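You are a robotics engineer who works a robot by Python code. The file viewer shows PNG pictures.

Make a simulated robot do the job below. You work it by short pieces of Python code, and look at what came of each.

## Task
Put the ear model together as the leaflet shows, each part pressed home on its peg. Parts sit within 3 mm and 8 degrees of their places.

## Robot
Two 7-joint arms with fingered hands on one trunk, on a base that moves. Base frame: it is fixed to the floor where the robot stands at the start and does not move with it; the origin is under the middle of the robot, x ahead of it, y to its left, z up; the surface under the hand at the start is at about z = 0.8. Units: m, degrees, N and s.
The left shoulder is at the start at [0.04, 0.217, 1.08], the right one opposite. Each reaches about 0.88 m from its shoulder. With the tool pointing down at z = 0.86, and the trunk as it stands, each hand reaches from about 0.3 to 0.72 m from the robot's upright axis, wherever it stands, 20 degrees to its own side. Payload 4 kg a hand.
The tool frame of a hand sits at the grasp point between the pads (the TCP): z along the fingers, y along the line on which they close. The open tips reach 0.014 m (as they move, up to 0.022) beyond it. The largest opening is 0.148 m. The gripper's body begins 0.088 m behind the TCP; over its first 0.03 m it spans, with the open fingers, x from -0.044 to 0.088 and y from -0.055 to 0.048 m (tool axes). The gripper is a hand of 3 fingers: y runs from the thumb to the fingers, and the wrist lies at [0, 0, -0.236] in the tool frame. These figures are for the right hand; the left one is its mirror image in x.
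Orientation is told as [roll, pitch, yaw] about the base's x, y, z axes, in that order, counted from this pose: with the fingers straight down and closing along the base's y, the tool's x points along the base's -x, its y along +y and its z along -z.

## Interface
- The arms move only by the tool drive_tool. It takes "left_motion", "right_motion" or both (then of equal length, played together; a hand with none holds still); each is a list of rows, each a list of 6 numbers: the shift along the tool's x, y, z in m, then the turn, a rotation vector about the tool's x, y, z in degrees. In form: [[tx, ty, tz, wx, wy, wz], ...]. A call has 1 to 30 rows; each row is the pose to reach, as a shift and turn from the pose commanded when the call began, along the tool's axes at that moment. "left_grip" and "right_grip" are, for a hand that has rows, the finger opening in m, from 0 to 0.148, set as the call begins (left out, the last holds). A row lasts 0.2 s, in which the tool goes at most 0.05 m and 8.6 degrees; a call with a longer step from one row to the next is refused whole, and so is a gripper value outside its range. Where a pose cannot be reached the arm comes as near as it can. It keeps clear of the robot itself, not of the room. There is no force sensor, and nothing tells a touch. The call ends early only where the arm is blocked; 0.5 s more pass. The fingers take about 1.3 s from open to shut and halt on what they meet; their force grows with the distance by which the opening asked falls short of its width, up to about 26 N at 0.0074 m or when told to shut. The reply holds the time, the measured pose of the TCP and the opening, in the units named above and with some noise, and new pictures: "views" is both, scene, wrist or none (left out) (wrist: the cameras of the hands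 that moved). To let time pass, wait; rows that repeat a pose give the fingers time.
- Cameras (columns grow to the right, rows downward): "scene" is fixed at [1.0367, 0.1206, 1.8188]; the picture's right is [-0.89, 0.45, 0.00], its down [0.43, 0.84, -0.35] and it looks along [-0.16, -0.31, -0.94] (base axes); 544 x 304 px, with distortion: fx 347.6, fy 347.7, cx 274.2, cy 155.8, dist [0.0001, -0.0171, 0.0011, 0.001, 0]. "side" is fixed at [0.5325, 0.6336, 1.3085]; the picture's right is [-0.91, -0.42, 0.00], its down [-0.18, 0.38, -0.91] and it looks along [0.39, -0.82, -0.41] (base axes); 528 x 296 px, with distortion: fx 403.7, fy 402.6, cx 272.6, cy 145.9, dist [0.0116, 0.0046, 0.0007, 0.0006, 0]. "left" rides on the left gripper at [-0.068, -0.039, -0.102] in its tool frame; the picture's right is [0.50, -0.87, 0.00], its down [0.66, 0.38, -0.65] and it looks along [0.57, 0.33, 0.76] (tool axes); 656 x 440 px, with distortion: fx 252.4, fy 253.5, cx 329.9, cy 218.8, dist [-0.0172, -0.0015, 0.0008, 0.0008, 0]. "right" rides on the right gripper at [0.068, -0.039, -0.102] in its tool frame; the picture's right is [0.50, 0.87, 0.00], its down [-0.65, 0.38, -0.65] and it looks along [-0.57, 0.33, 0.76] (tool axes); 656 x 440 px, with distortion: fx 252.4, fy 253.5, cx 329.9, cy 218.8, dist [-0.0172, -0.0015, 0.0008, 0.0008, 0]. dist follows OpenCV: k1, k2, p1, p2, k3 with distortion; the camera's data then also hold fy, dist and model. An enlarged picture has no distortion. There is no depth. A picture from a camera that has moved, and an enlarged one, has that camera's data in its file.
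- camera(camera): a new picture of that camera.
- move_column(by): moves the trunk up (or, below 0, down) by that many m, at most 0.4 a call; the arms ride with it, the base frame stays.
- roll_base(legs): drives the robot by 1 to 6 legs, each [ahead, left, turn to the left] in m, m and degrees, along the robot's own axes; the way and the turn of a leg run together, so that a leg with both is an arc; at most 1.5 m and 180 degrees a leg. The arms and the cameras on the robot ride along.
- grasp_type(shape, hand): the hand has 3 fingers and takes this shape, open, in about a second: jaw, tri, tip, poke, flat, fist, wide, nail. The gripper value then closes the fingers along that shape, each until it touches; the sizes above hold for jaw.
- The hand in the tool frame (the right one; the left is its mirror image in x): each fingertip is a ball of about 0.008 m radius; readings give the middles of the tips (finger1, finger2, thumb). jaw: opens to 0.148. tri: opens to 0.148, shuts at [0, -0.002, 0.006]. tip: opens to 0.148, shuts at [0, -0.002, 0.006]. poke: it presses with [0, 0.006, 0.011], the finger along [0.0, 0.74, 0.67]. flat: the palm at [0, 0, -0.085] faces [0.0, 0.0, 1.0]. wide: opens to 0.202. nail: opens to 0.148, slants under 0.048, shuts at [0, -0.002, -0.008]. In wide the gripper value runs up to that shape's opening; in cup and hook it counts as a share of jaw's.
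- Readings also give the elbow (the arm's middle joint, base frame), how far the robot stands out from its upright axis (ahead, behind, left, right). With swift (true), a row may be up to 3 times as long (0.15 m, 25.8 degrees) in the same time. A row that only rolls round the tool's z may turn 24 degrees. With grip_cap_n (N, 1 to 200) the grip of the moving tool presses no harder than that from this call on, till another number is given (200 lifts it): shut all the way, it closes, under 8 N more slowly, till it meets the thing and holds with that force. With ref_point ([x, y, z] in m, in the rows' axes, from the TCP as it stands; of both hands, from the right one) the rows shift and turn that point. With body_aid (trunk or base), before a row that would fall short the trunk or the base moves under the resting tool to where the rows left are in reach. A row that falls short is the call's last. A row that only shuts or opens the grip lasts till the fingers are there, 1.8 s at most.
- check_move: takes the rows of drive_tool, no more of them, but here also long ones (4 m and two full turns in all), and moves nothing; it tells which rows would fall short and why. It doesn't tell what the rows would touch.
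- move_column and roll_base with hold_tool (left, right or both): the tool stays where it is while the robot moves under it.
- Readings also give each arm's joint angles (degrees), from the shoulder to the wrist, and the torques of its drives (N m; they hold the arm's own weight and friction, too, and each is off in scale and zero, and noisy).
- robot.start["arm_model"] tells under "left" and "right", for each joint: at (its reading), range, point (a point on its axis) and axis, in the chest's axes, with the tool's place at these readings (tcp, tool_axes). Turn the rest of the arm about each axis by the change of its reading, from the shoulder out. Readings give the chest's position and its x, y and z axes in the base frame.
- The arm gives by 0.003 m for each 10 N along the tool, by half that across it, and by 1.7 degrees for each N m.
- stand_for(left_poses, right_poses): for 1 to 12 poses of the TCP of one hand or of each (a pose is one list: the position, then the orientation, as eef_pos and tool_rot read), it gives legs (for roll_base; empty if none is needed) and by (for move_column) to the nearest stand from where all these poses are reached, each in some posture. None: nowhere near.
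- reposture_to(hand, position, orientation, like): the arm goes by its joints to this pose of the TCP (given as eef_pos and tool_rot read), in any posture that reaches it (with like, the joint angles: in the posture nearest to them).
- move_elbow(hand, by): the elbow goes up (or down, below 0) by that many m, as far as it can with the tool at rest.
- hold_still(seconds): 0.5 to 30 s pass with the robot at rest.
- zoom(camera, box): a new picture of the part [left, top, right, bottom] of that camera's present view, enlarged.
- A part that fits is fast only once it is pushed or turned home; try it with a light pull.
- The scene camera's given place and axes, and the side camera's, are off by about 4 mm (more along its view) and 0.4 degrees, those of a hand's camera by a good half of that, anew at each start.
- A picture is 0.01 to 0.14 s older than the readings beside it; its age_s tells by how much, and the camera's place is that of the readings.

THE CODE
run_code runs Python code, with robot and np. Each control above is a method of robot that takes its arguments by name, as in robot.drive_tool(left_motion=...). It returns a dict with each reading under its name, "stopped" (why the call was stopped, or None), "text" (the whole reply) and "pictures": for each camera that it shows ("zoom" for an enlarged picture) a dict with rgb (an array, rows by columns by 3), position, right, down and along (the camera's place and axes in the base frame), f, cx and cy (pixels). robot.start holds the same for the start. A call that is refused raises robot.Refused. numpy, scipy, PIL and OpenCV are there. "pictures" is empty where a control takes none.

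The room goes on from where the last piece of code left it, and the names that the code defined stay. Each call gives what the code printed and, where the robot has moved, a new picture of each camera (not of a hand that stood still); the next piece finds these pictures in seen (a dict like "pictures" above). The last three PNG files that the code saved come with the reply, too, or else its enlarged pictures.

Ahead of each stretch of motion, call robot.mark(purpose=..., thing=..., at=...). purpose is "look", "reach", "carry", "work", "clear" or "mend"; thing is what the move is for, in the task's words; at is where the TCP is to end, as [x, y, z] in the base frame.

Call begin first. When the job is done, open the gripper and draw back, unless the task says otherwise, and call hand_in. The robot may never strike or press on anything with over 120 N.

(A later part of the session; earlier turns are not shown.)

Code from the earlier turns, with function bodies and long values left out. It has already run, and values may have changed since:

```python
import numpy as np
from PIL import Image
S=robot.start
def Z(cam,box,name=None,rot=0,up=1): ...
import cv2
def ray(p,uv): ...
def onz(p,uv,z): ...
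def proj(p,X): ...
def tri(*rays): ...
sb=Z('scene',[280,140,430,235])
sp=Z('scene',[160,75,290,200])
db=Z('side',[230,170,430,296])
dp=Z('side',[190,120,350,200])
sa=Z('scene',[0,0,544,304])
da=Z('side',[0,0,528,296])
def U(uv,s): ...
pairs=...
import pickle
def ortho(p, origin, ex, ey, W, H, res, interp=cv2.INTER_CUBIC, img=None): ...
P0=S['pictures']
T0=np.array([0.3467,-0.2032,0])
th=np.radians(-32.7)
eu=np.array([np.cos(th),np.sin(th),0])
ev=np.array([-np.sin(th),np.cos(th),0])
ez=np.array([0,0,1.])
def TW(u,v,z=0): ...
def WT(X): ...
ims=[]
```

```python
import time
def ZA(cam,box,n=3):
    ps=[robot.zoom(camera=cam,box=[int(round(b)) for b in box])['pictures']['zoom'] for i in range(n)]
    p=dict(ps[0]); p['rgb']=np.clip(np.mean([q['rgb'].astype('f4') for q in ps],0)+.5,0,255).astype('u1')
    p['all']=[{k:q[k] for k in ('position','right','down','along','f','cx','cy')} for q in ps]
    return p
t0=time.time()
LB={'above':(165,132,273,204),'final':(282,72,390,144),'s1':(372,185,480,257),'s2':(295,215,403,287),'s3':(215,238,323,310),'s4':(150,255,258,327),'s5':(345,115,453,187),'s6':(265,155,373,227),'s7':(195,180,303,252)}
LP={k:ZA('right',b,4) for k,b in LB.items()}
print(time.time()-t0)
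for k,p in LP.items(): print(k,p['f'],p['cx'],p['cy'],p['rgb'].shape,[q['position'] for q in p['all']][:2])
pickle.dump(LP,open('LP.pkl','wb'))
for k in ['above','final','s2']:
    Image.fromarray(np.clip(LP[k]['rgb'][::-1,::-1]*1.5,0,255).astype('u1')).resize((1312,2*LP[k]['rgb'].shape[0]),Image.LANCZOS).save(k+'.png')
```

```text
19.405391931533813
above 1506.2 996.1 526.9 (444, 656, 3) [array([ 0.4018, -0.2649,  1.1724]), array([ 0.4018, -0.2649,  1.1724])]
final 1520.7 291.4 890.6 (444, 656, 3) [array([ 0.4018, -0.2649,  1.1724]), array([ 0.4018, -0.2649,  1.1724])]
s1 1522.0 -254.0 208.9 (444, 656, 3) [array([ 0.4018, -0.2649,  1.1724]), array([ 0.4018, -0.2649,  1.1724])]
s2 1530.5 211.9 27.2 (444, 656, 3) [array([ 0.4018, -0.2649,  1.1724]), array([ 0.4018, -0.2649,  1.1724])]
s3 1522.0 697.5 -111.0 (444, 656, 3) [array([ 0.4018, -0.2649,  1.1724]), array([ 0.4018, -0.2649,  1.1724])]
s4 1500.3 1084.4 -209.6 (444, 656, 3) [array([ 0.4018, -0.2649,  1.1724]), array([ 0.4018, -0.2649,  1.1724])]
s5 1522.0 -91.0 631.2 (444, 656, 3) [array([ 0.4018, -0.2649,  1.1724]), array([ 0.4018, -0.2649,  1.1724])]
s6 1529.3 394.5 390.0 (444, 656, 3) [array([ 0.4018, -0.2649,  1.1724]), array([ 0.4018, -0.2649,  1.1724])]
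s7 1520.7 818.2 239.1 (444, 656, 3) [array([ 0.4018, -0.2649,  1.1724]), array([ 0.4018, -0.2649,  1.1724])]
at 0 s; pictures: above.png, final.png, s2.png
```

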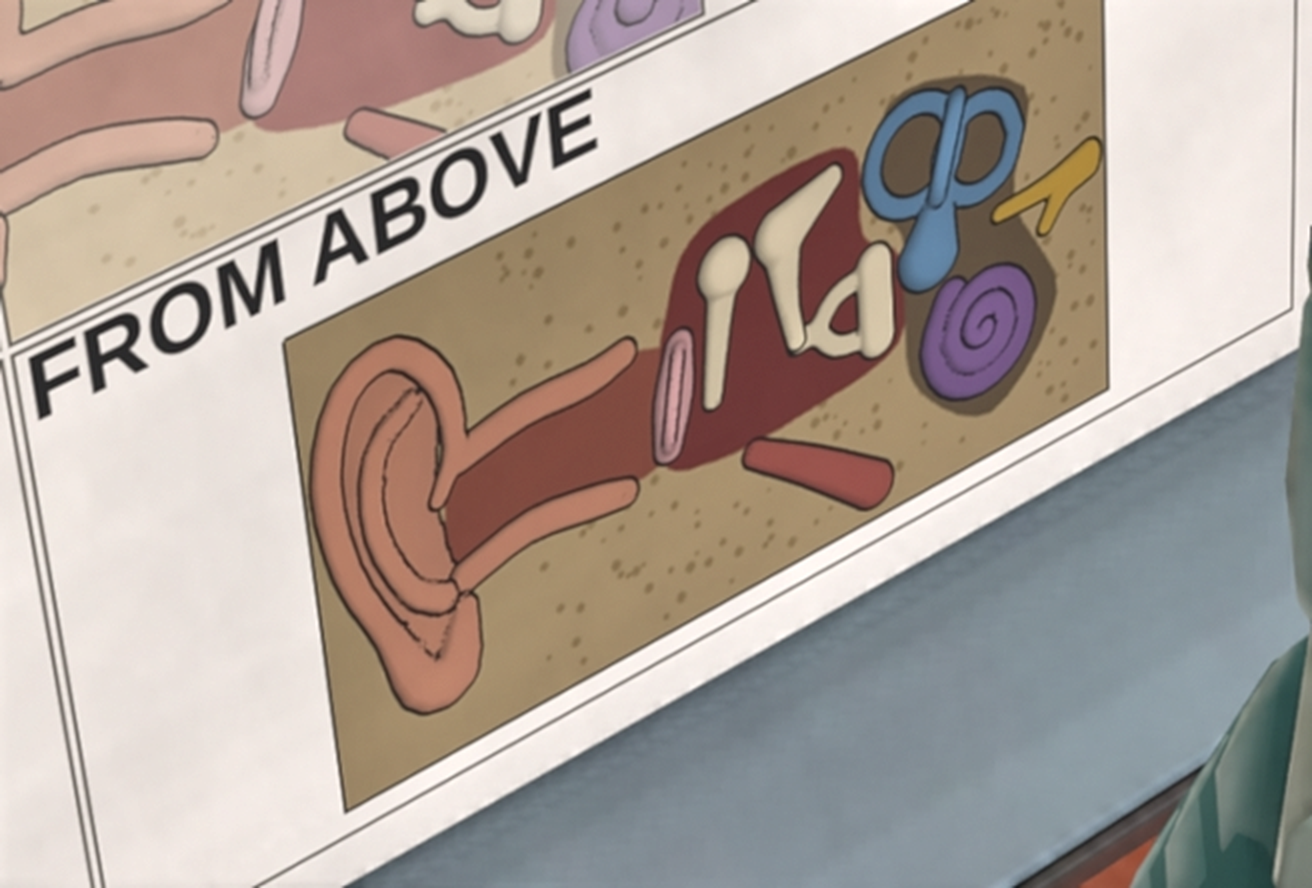

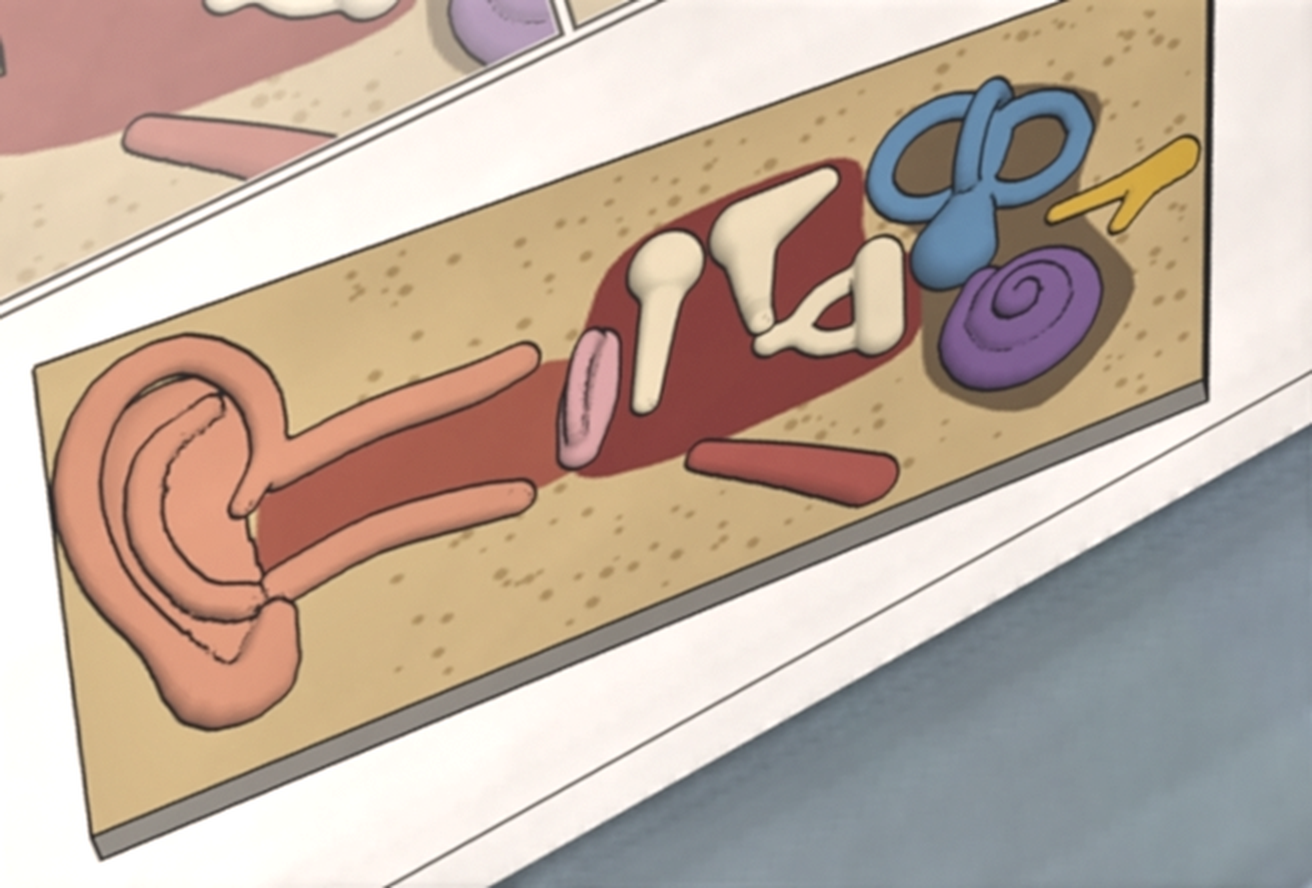

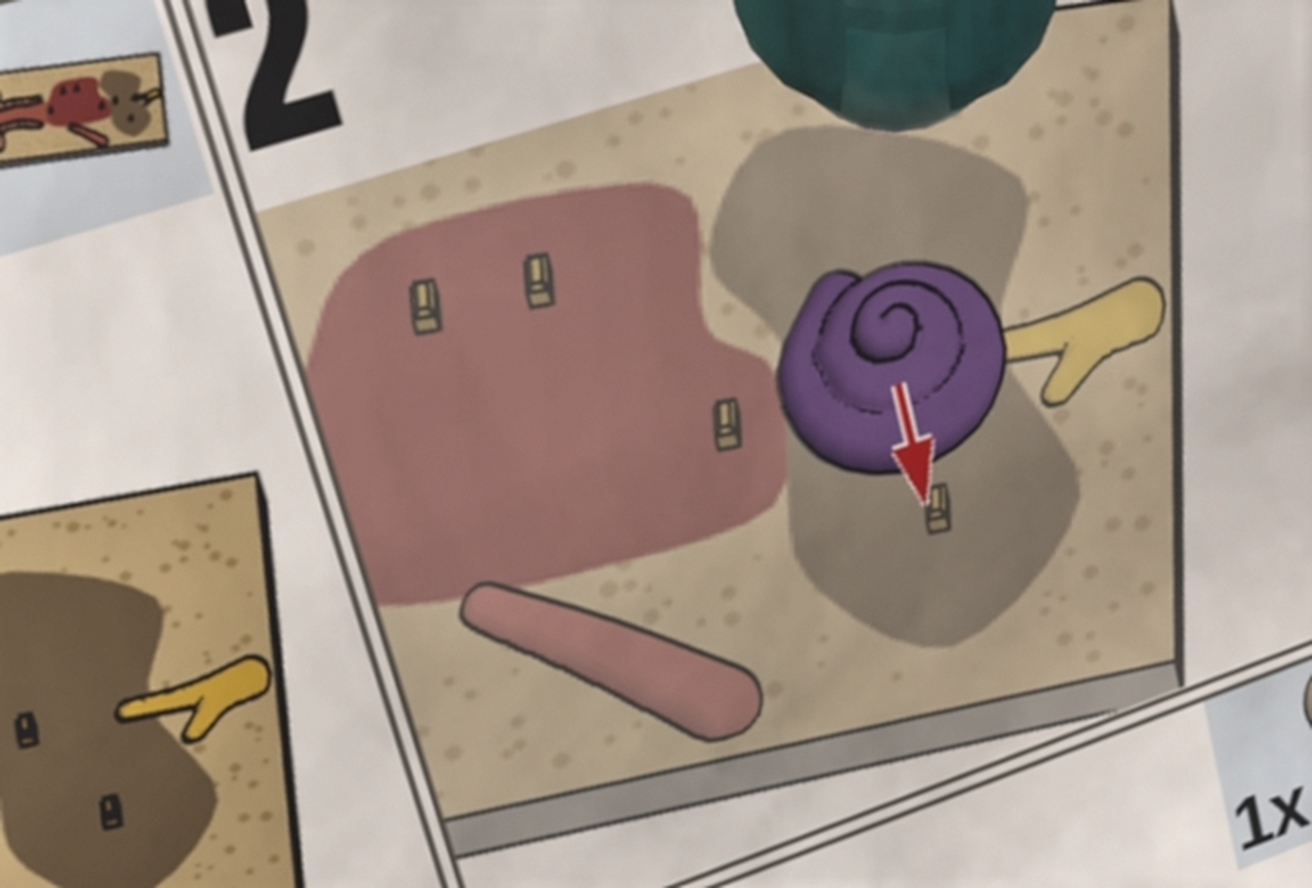

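```python
LP['above2']=ZA('right',(165,140,273,212),6)
LP['final2']=ZA('right',(282,82,390,154),4)
LP['s2b']=ZA('right',(295,232,403,304),3)
LP['s3b']=ZA('right',(215,262,323,334),3)
LP['s6b']=ZA('right',(265,175,373,247),3)
LP['s7b']=ZA('right',(195,200,303,272),3)
LP['all']=ZA('right',(130,20,520,380),2)
pickle.dump(LP,open('LP.pkl','wb'))
SC={}
SC['bL']=ZA('scene',(285,147,375,198),3); SC['bL2']=ZA('scene',(285,172,375,223),3)
SC['bR']=ZA('scene',(340,150,430,201),3); SC['bR2']=ZA('scene',(340,180,430,231),3)
SC['p1']=ZA('scene',(160,145,250,196),3); SC['p2']=ZA('scene',(190,82,280,145),3); SC['p3']=ZA('scene',(205,140,295,191),3)
SD={}
SD['p1']=ZA('side',(192,128,280,177),3); SD['p2']=ZA('side',(256,134,344,184),3); SD['b']=ZA('side',(265,190,353,245),3); SD['ball']=ZA('side',(230,170,430,296),3)
SC['all']=ZA('scene',(280,140,430,235),3)
pickle.dump((SC,SD),open('SC.pkl','wb'))
def show(p,name,s=2,gain=1,rot=False):
    im=p['rgb'] if isinstance(p,dict) else p
    if rot: im=im[::-1,::-1]
    im=Image.fromarray(np.clip(im.astype('f4')*gain,0,255).astype('u1'))
    im.resize((int(im.width*s),int(im.height*s)),Image.LANCZOS).save(name)
show(LP['above2'],'above.png',2,1.5,True); show(SD['p1'],'d1.png',2,1.3); show(SD['p2'],'d2.png',2,1.3)
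```

```text
at 0 s; pictures: above.png, d1.png, d2.png
```

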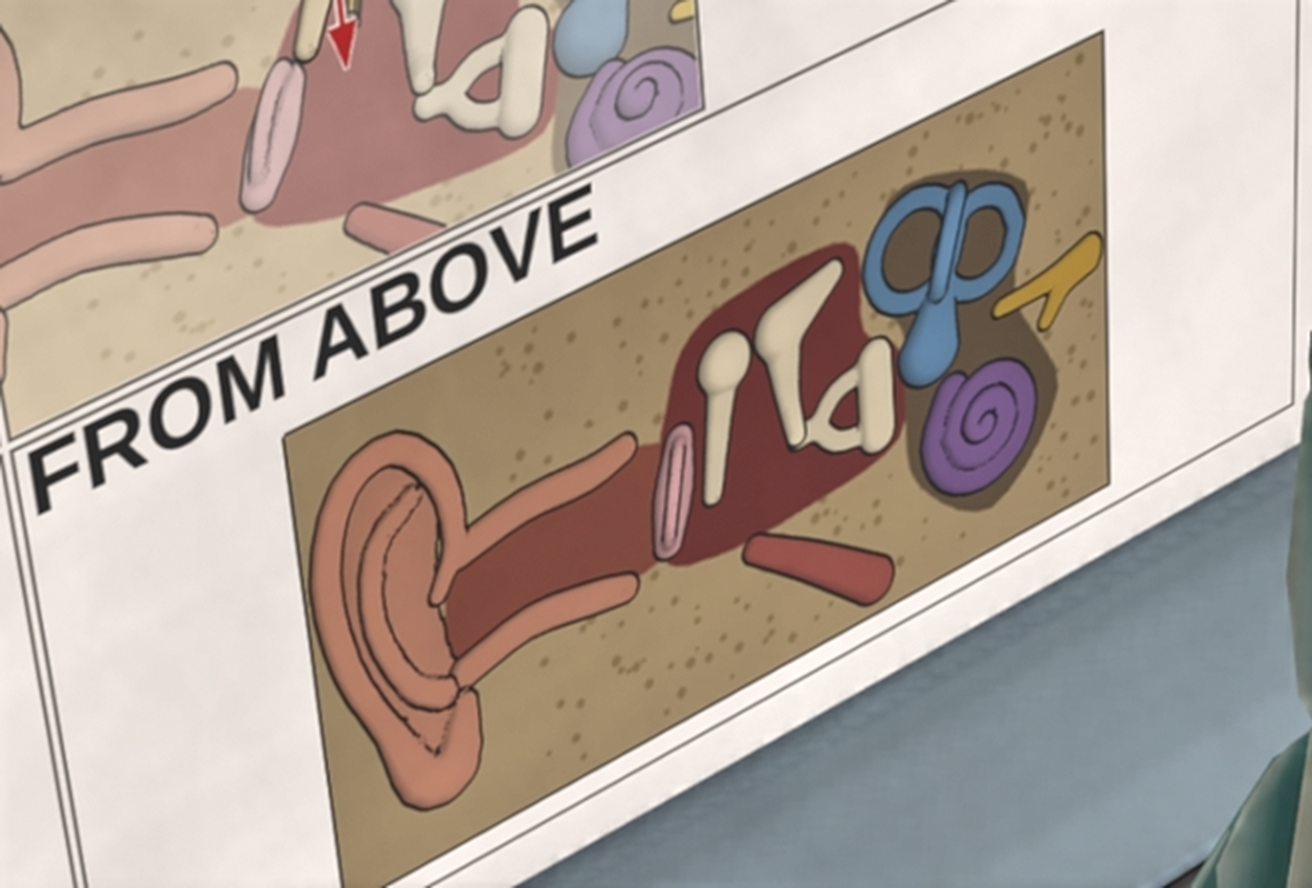

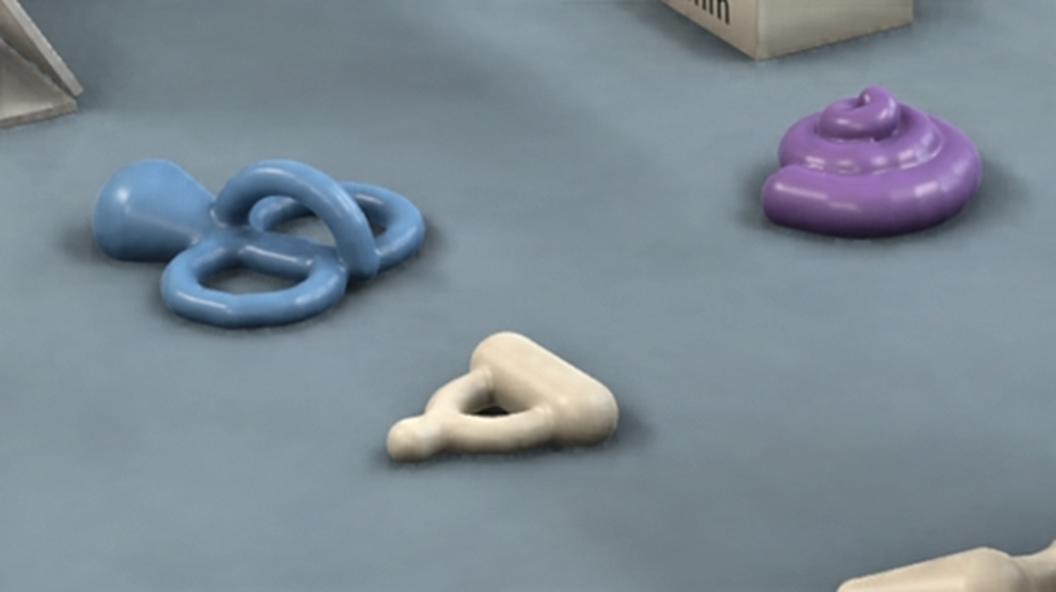

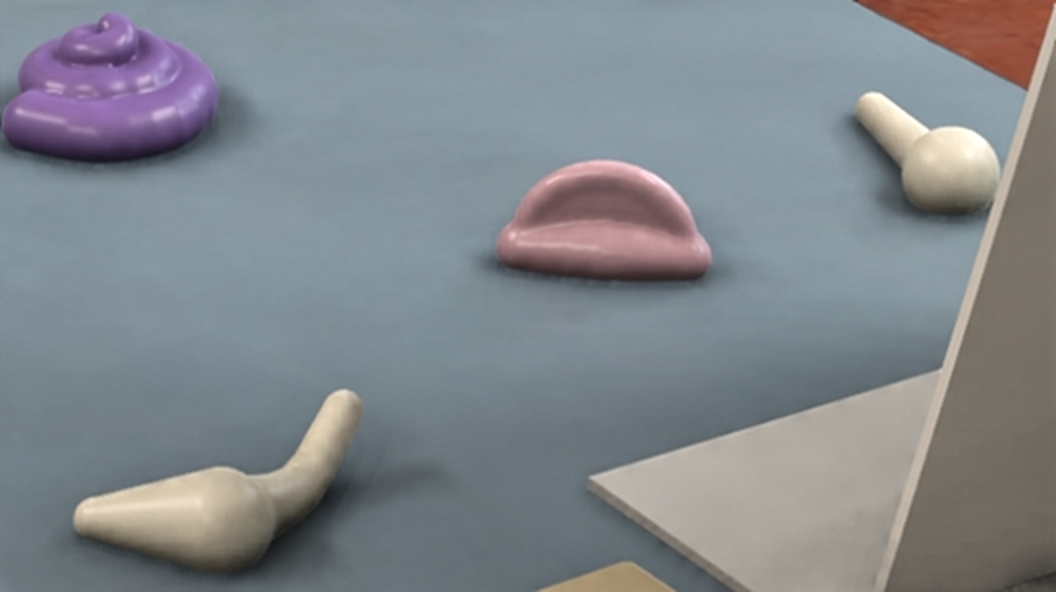

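```python
from scipy.ndimage import map_coordinates,gaussian_filter
def gray(p): return (p['rgb'] if isinstance(p,dict) else p).astype('f4').mean(2)
def ridge_line(g,a,b,w=4,mode='dark',n=60,t0=.05,t1=.95):
    a=np.array(a,float);b=np.array(b,float);d=(b-a)/np.linalg.norm(b-a);nn=np.array([-d[1],d[0]])
    pts=[];s=np.arange(-w,w+.01,.1)
    for t in np.linspace(t0,t1,n):
        c=a+t*(b-a);q=c+s[:,None]*nn
        if q.min()<1 or q[:,0].max()>g.shape[1]-2 or q[:,1].max()>g.shape[0]-2: continue
        v=np.mean([map_coordinates(g,[(q+k*d)[:,1],(q+k*d)[:,0]],order=3) for k in (-1,0,1)],0)
        i=np.argmin(v) if mode=='dark' else np.argmax(np.abs(np.gradient(v)))
        pts.append(q[i])
    pts=np.array(pts)
    for it in range(3):
        m=pts.mean(0);_,_,V=np.linalg.svd(pts-m);e=(pts-m)@V[1]
        k=np.abs(e)<max(2*np.std(e),.15); pts=pts[k]
    return np.array([*V[1],-V[1]@m]),np.std(e)
def isect(l1,l2): x=np.cross(l1,l2); return x[:2]/x[2]
# merge above & above2 in common pixel frame (that of 'above' widened)
pa,pb=LP['above'],LP['above2']
def reproj(p,q,W,H):
    jj,ii=np.mgrid[:H,:W]
    u=(ii-q['cx'])/q['f']*p['f']+p['cx']; v=(jj-q['cy'])/q['f']*p['f']+p['cy']
    im=cv2.remap(p['rgb'].astype('f4'),u.astype('f4'),v.astype('f4'),cv2.INTER_CUBIC)
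    w=np.clip(np.minimum(np.minimum(u,p['rgb'].shape[1]-1-u),np.minimum(v,p['rgb'].shape[0]-1-v))-2,0,20)
    return im,w
def merge(ps,q,W,H):
    A=0;B=0
    for p in ps:
        im,w=reproj(p,q,W,H);A=A+im*w[...,None];B=B+w[...,None]
    r=dict(q);r['rgb']=np.clip(A/np.maximum(B,1e-6),0,255).astype('f4');return r
AB=merge([pa,pb],pa,656,500)
g=gray(AB)
def F(p,uv): return np.array([655-((uv[0]+.5)/2-.5),443-((uv[1]+.5)/2-.5)])
TL=F(pa,(284,342));BL=F(pa,(346,812));BR=F(pa,(1109,388));TR=F(pa,(1103,-64))
ls=[ridge_line(g,a,b) for a,b in [(BL,BR),(BR,TR),(TR,TL),(TL,BL)]]
print([l[1] for l in ls]);ls=[l[0] for l in ls]
cA=np.array([isect(ls[3],ls[0]),isect(ls[0],ls[1]),isect(ls[1],ls[2]),isect(ls[2],ls[3])]);print(cA)
# real board from scene
q=dict(SC['bL']); SB=merge([SC[k] for k in ('bL','bL2','bR','bR2')],q,900,480)
show(SB,'sb.png',1.5,1.2)
cs=[onz(sb,U(uv,1.8),0.818) for uv in [(821,123),(137,71),(113,425),(841,483)]]
for i in range(4): print(WT(cs[i]),np.linalg.norm(cs[i]-cs[(i+1)%4]))
```

```text
[np.float64(0.04320207905328377), np.float64(0.04208469211685045), np.float64(0.0742781964474295), np.float64(0.057307176353222654)]
[[482.4617  37.9358]
 [101.7867 249.3959]
 [104.8604 474.9149]
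 [513.6709 272.9395]]
[0.0228 0.2533 0.818 ] 0.35890531883658333
[0.3817 0.2598 0.818 ] 0.18877440782530214
[0.3786 0.4486 0.818 ] 0.35870895095772837
[0.02   0.4416 0.818 ] 0.18830861488357803
at 0 s; pictures: sb.png
```

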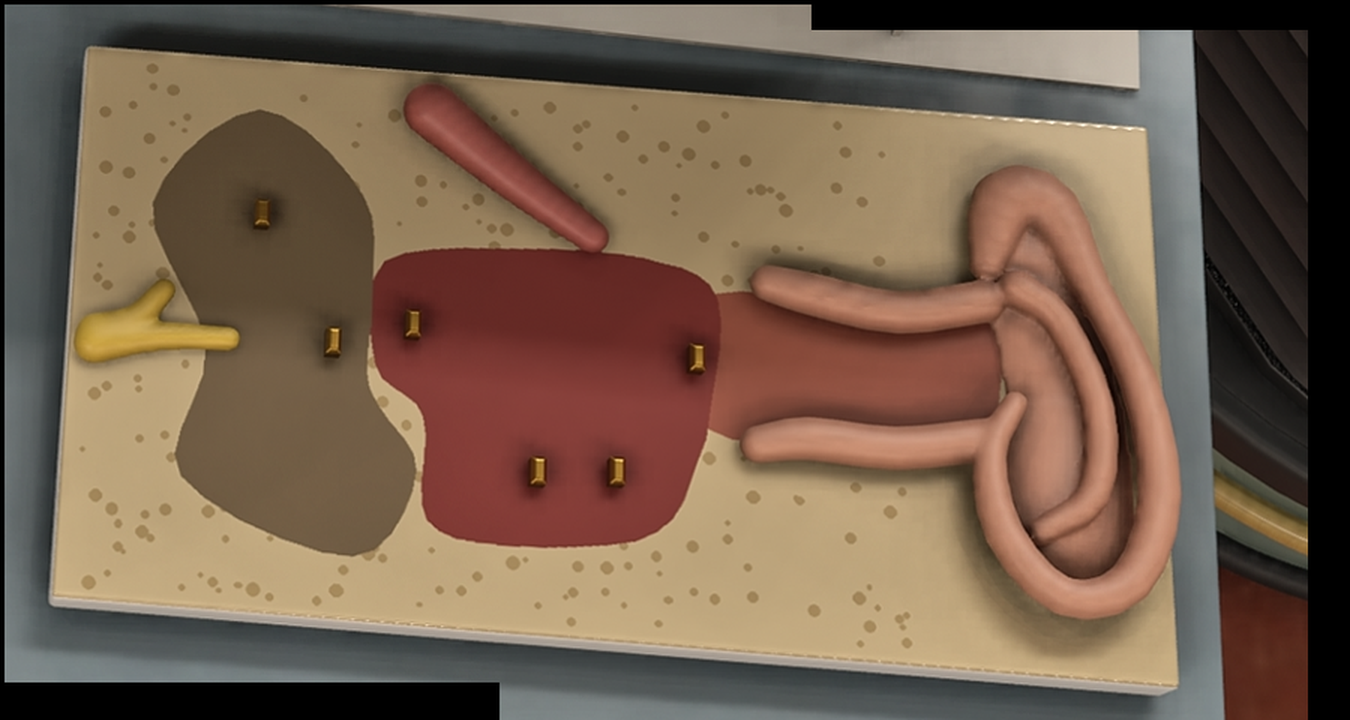

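```python
BW,BH=360.,189.5
RES=0.25
def rect(p,H,x0=-10,y1=200,W=1520,Hh=840,res=RES):
    # H: board mm -> pixel
    jj,ii=np.mgrid[:Hh,:W]
    X=np.stack([x0+ii*res,y1-jj*res,np.ones_like(ii)],-1)@H.T
    return cv2.remap((p['rgb'] if isinstance(p,dict) else p).astype('f4'),(X[...,0]/X[...,2]).astype('f4'),(X[...,1]/X[...,2]).astype('f4'),cv2.INTER_CUBIC)
cb=np.array([[0,0],[BW,0],[BW,BH],[0,BH]],'f4')
HA=cv2.getPerspectiveTransform(cb,cA.astype('f4'))
cS=np.array([U(uv,1.5) for uv in [(1147,127),(88,46),(52,597),(1178,686)]])
HS=cv2.getPerspectiveTransform(cb,cS.astype('f4'))
rA=rect(AB,HA);rS=rect(SB,HS)
show(rA,'rA.png',1,1.5);show(rS,'rS.png',1,1.1);show((rA*1.5+rS)/2,'rM.png',1,1.1)
```

```text
at 0 s; pictures: rA.png, rS.png, rM.png
```

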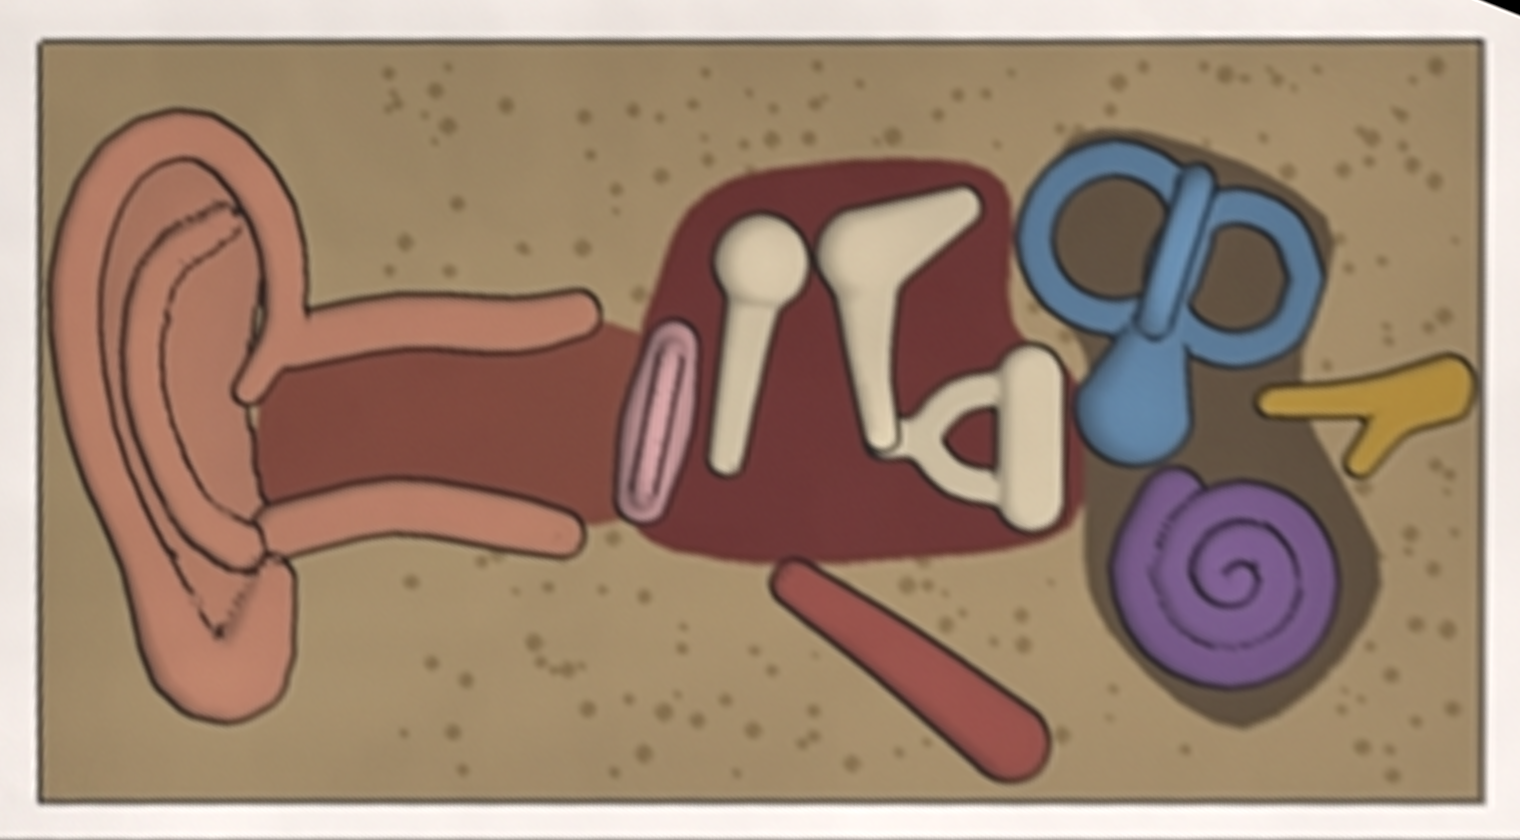

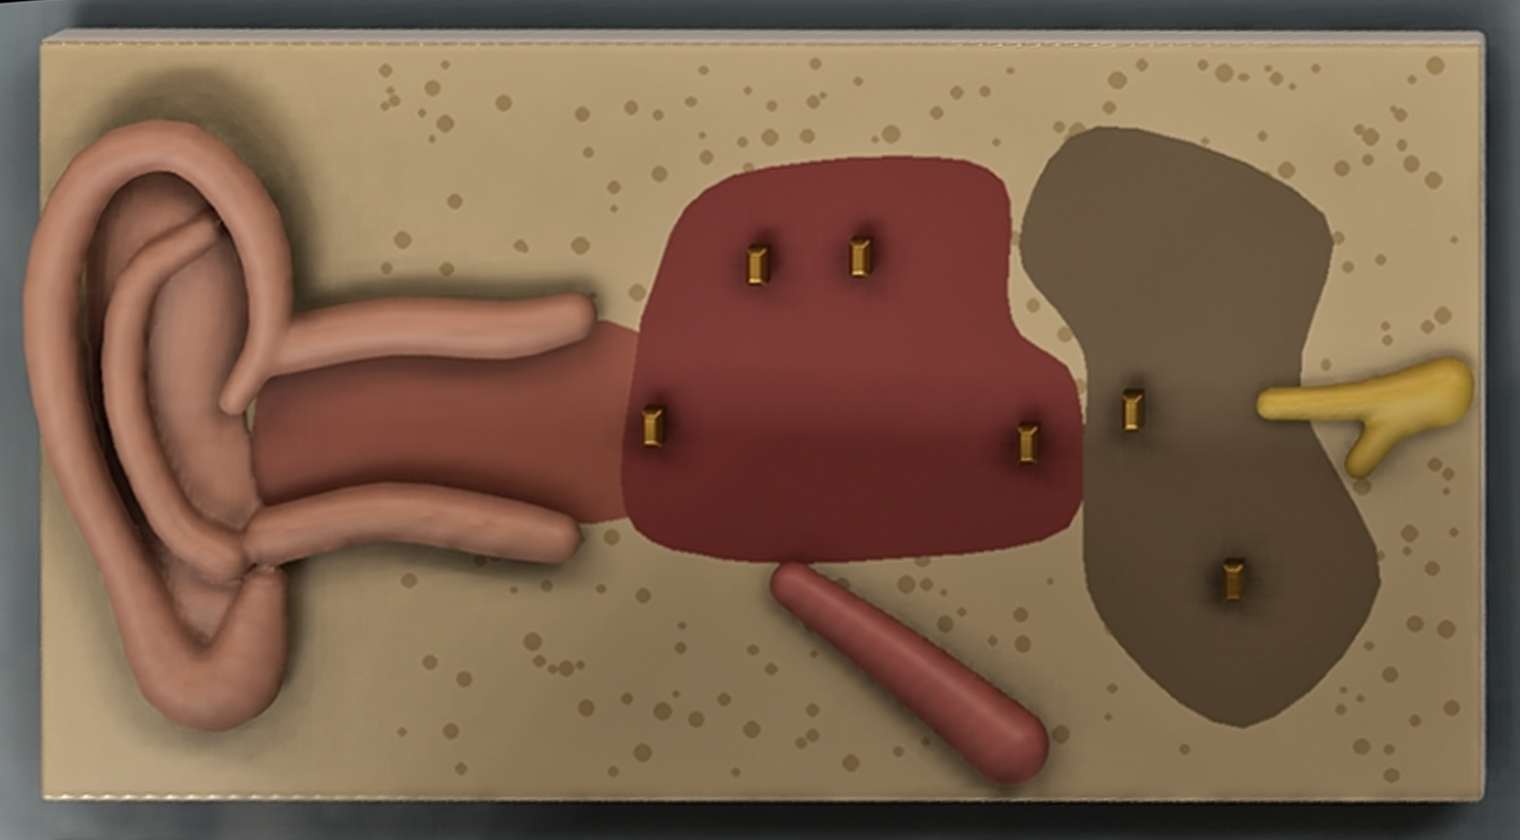

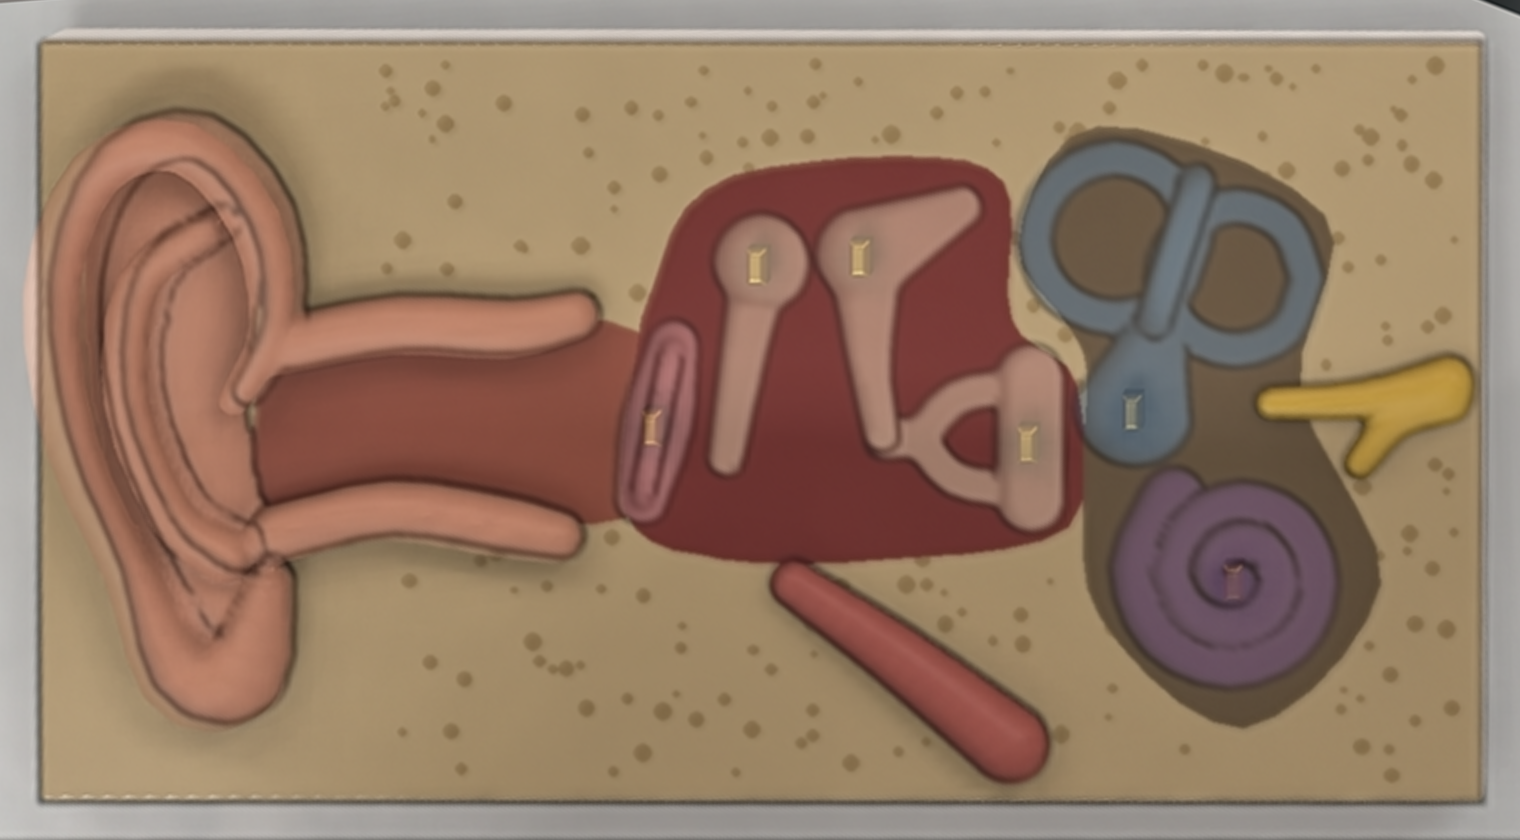

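```python
def dots(r,mask=None):
    g=gray(r); d=gaussian_filter(g,9)-gaussian_filter(g,2.0); d=d/gaussian_filter(g,9)
    from scipy.ndimage import maximum_filter
    mx=(d==maximum_filter(d,11))&(d>0.035)
    out=[]
    for j,i in zip(*np.nonzero(mx)):
        if j<55 or j>785 or i<320 or i>1468: continue
        pat=r[j-14:j+15,i-14:i+15]; 
        if pat.shape[:2]!=(29,29): continue
        rg=pat[...,1]/pat[...,0]; gg=pat.mean(2)
        if rg.min()<0.78 or rg.max()>0.93 or gg.min()<0.68*gg.max(): continue
        dx=.5*(d[j,i+1]-d[j,i-1])/(2*d[j,i]-d[j,i+1]-d[j,i-1]); dy=.5*(d[j+1,i]-d[j-1,i])/(2*d[j,i]-d[j+1,i]-d[j-1,i])
        out.append((-10+(i+dx)*RES,200-(j+dy)*RES))
    return np.array(out)
dA=dots(rA);dS=dots(rS);print(len(dA),len(dS))
from scipy.spatial import cKDTree
dd,ii=cKDTree(dS).query(dA);k=dd<1.5
Hc,inl=cv2.findHomography(dS[ii[k]],dA[k],cv2.RANSAC,0.35)
e=cv2.perspectiveTransform(dS[ii[k]][None],Hc)[0]-dA[k];print(k.sum(),inl.sum(),e[inl[:,0]>0].std(0),Hc)
print(cv2.perspectiveTransform(cb[None].astype('f8'),Hc))
# board frame = leaflet frame; correct scene homography
HS=HS@np.linalg.inv(Hc); rS=rect(SB,HS)
DOTS=dots(rS)
def grid(im,x0,y1,res,step=10):
    im=np.ascontiguousarray(np.clip(im,0,255).astype('u1'))
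    for x in range(int(np.ceil(x0/step))*step,int(x0+im.shape[1]*res),step):
        i=int(round((x-x0)/res)); cv2.line(im,(i,0),(i,im.shape[0]),(255,255,255),1) if False else None
        cv2.putText(im,str(x),(i-12,12),0,.4,(255,255,255),1)
        for y in range(int(np.floor(y1/step))*step,int(y1-im.shape[0]*res),-step):
            j=int(round((y1-y)/res)); cv2.drawMarker(im,(i,j),(255,255,255),cv2.MARKER_CROSS,5,1)
            cv2.putText(im,str(y),(0,j+4),0,.4,(255,255,255),1)
    return im
big=rect(AB,HA,135,175,1400,1100,0.14)
Image.fromarray(grid(big*1.4,135,175,0.14)).save('big.png')
SPm=merge([SC[k] for k in('p1','p2','p3')],dict(SC['p1'],cy=SC['p1']['cy']+400),820,720)
show(SPm,'sp.png',1.7,1.2)
a=ZA('side',(400,180,528,296),2);show(a,'fing.png',2.5,1.5)
```

```text
129 138
120 64 [0.1338 0.1199] [[ 0.9977  0.0071 -0.103 ]
 [-0.0009  0.9993  0.0449]
 [-0.      0.      1.    ]]
[[[ -0.103    0.0449]
  [360.5527  -0.269 ]
  [360.3187 189.0525]
  [  1.2411 188.591 ]]]
at 0 s; pictures: big.png, sp.png, fing.png
```

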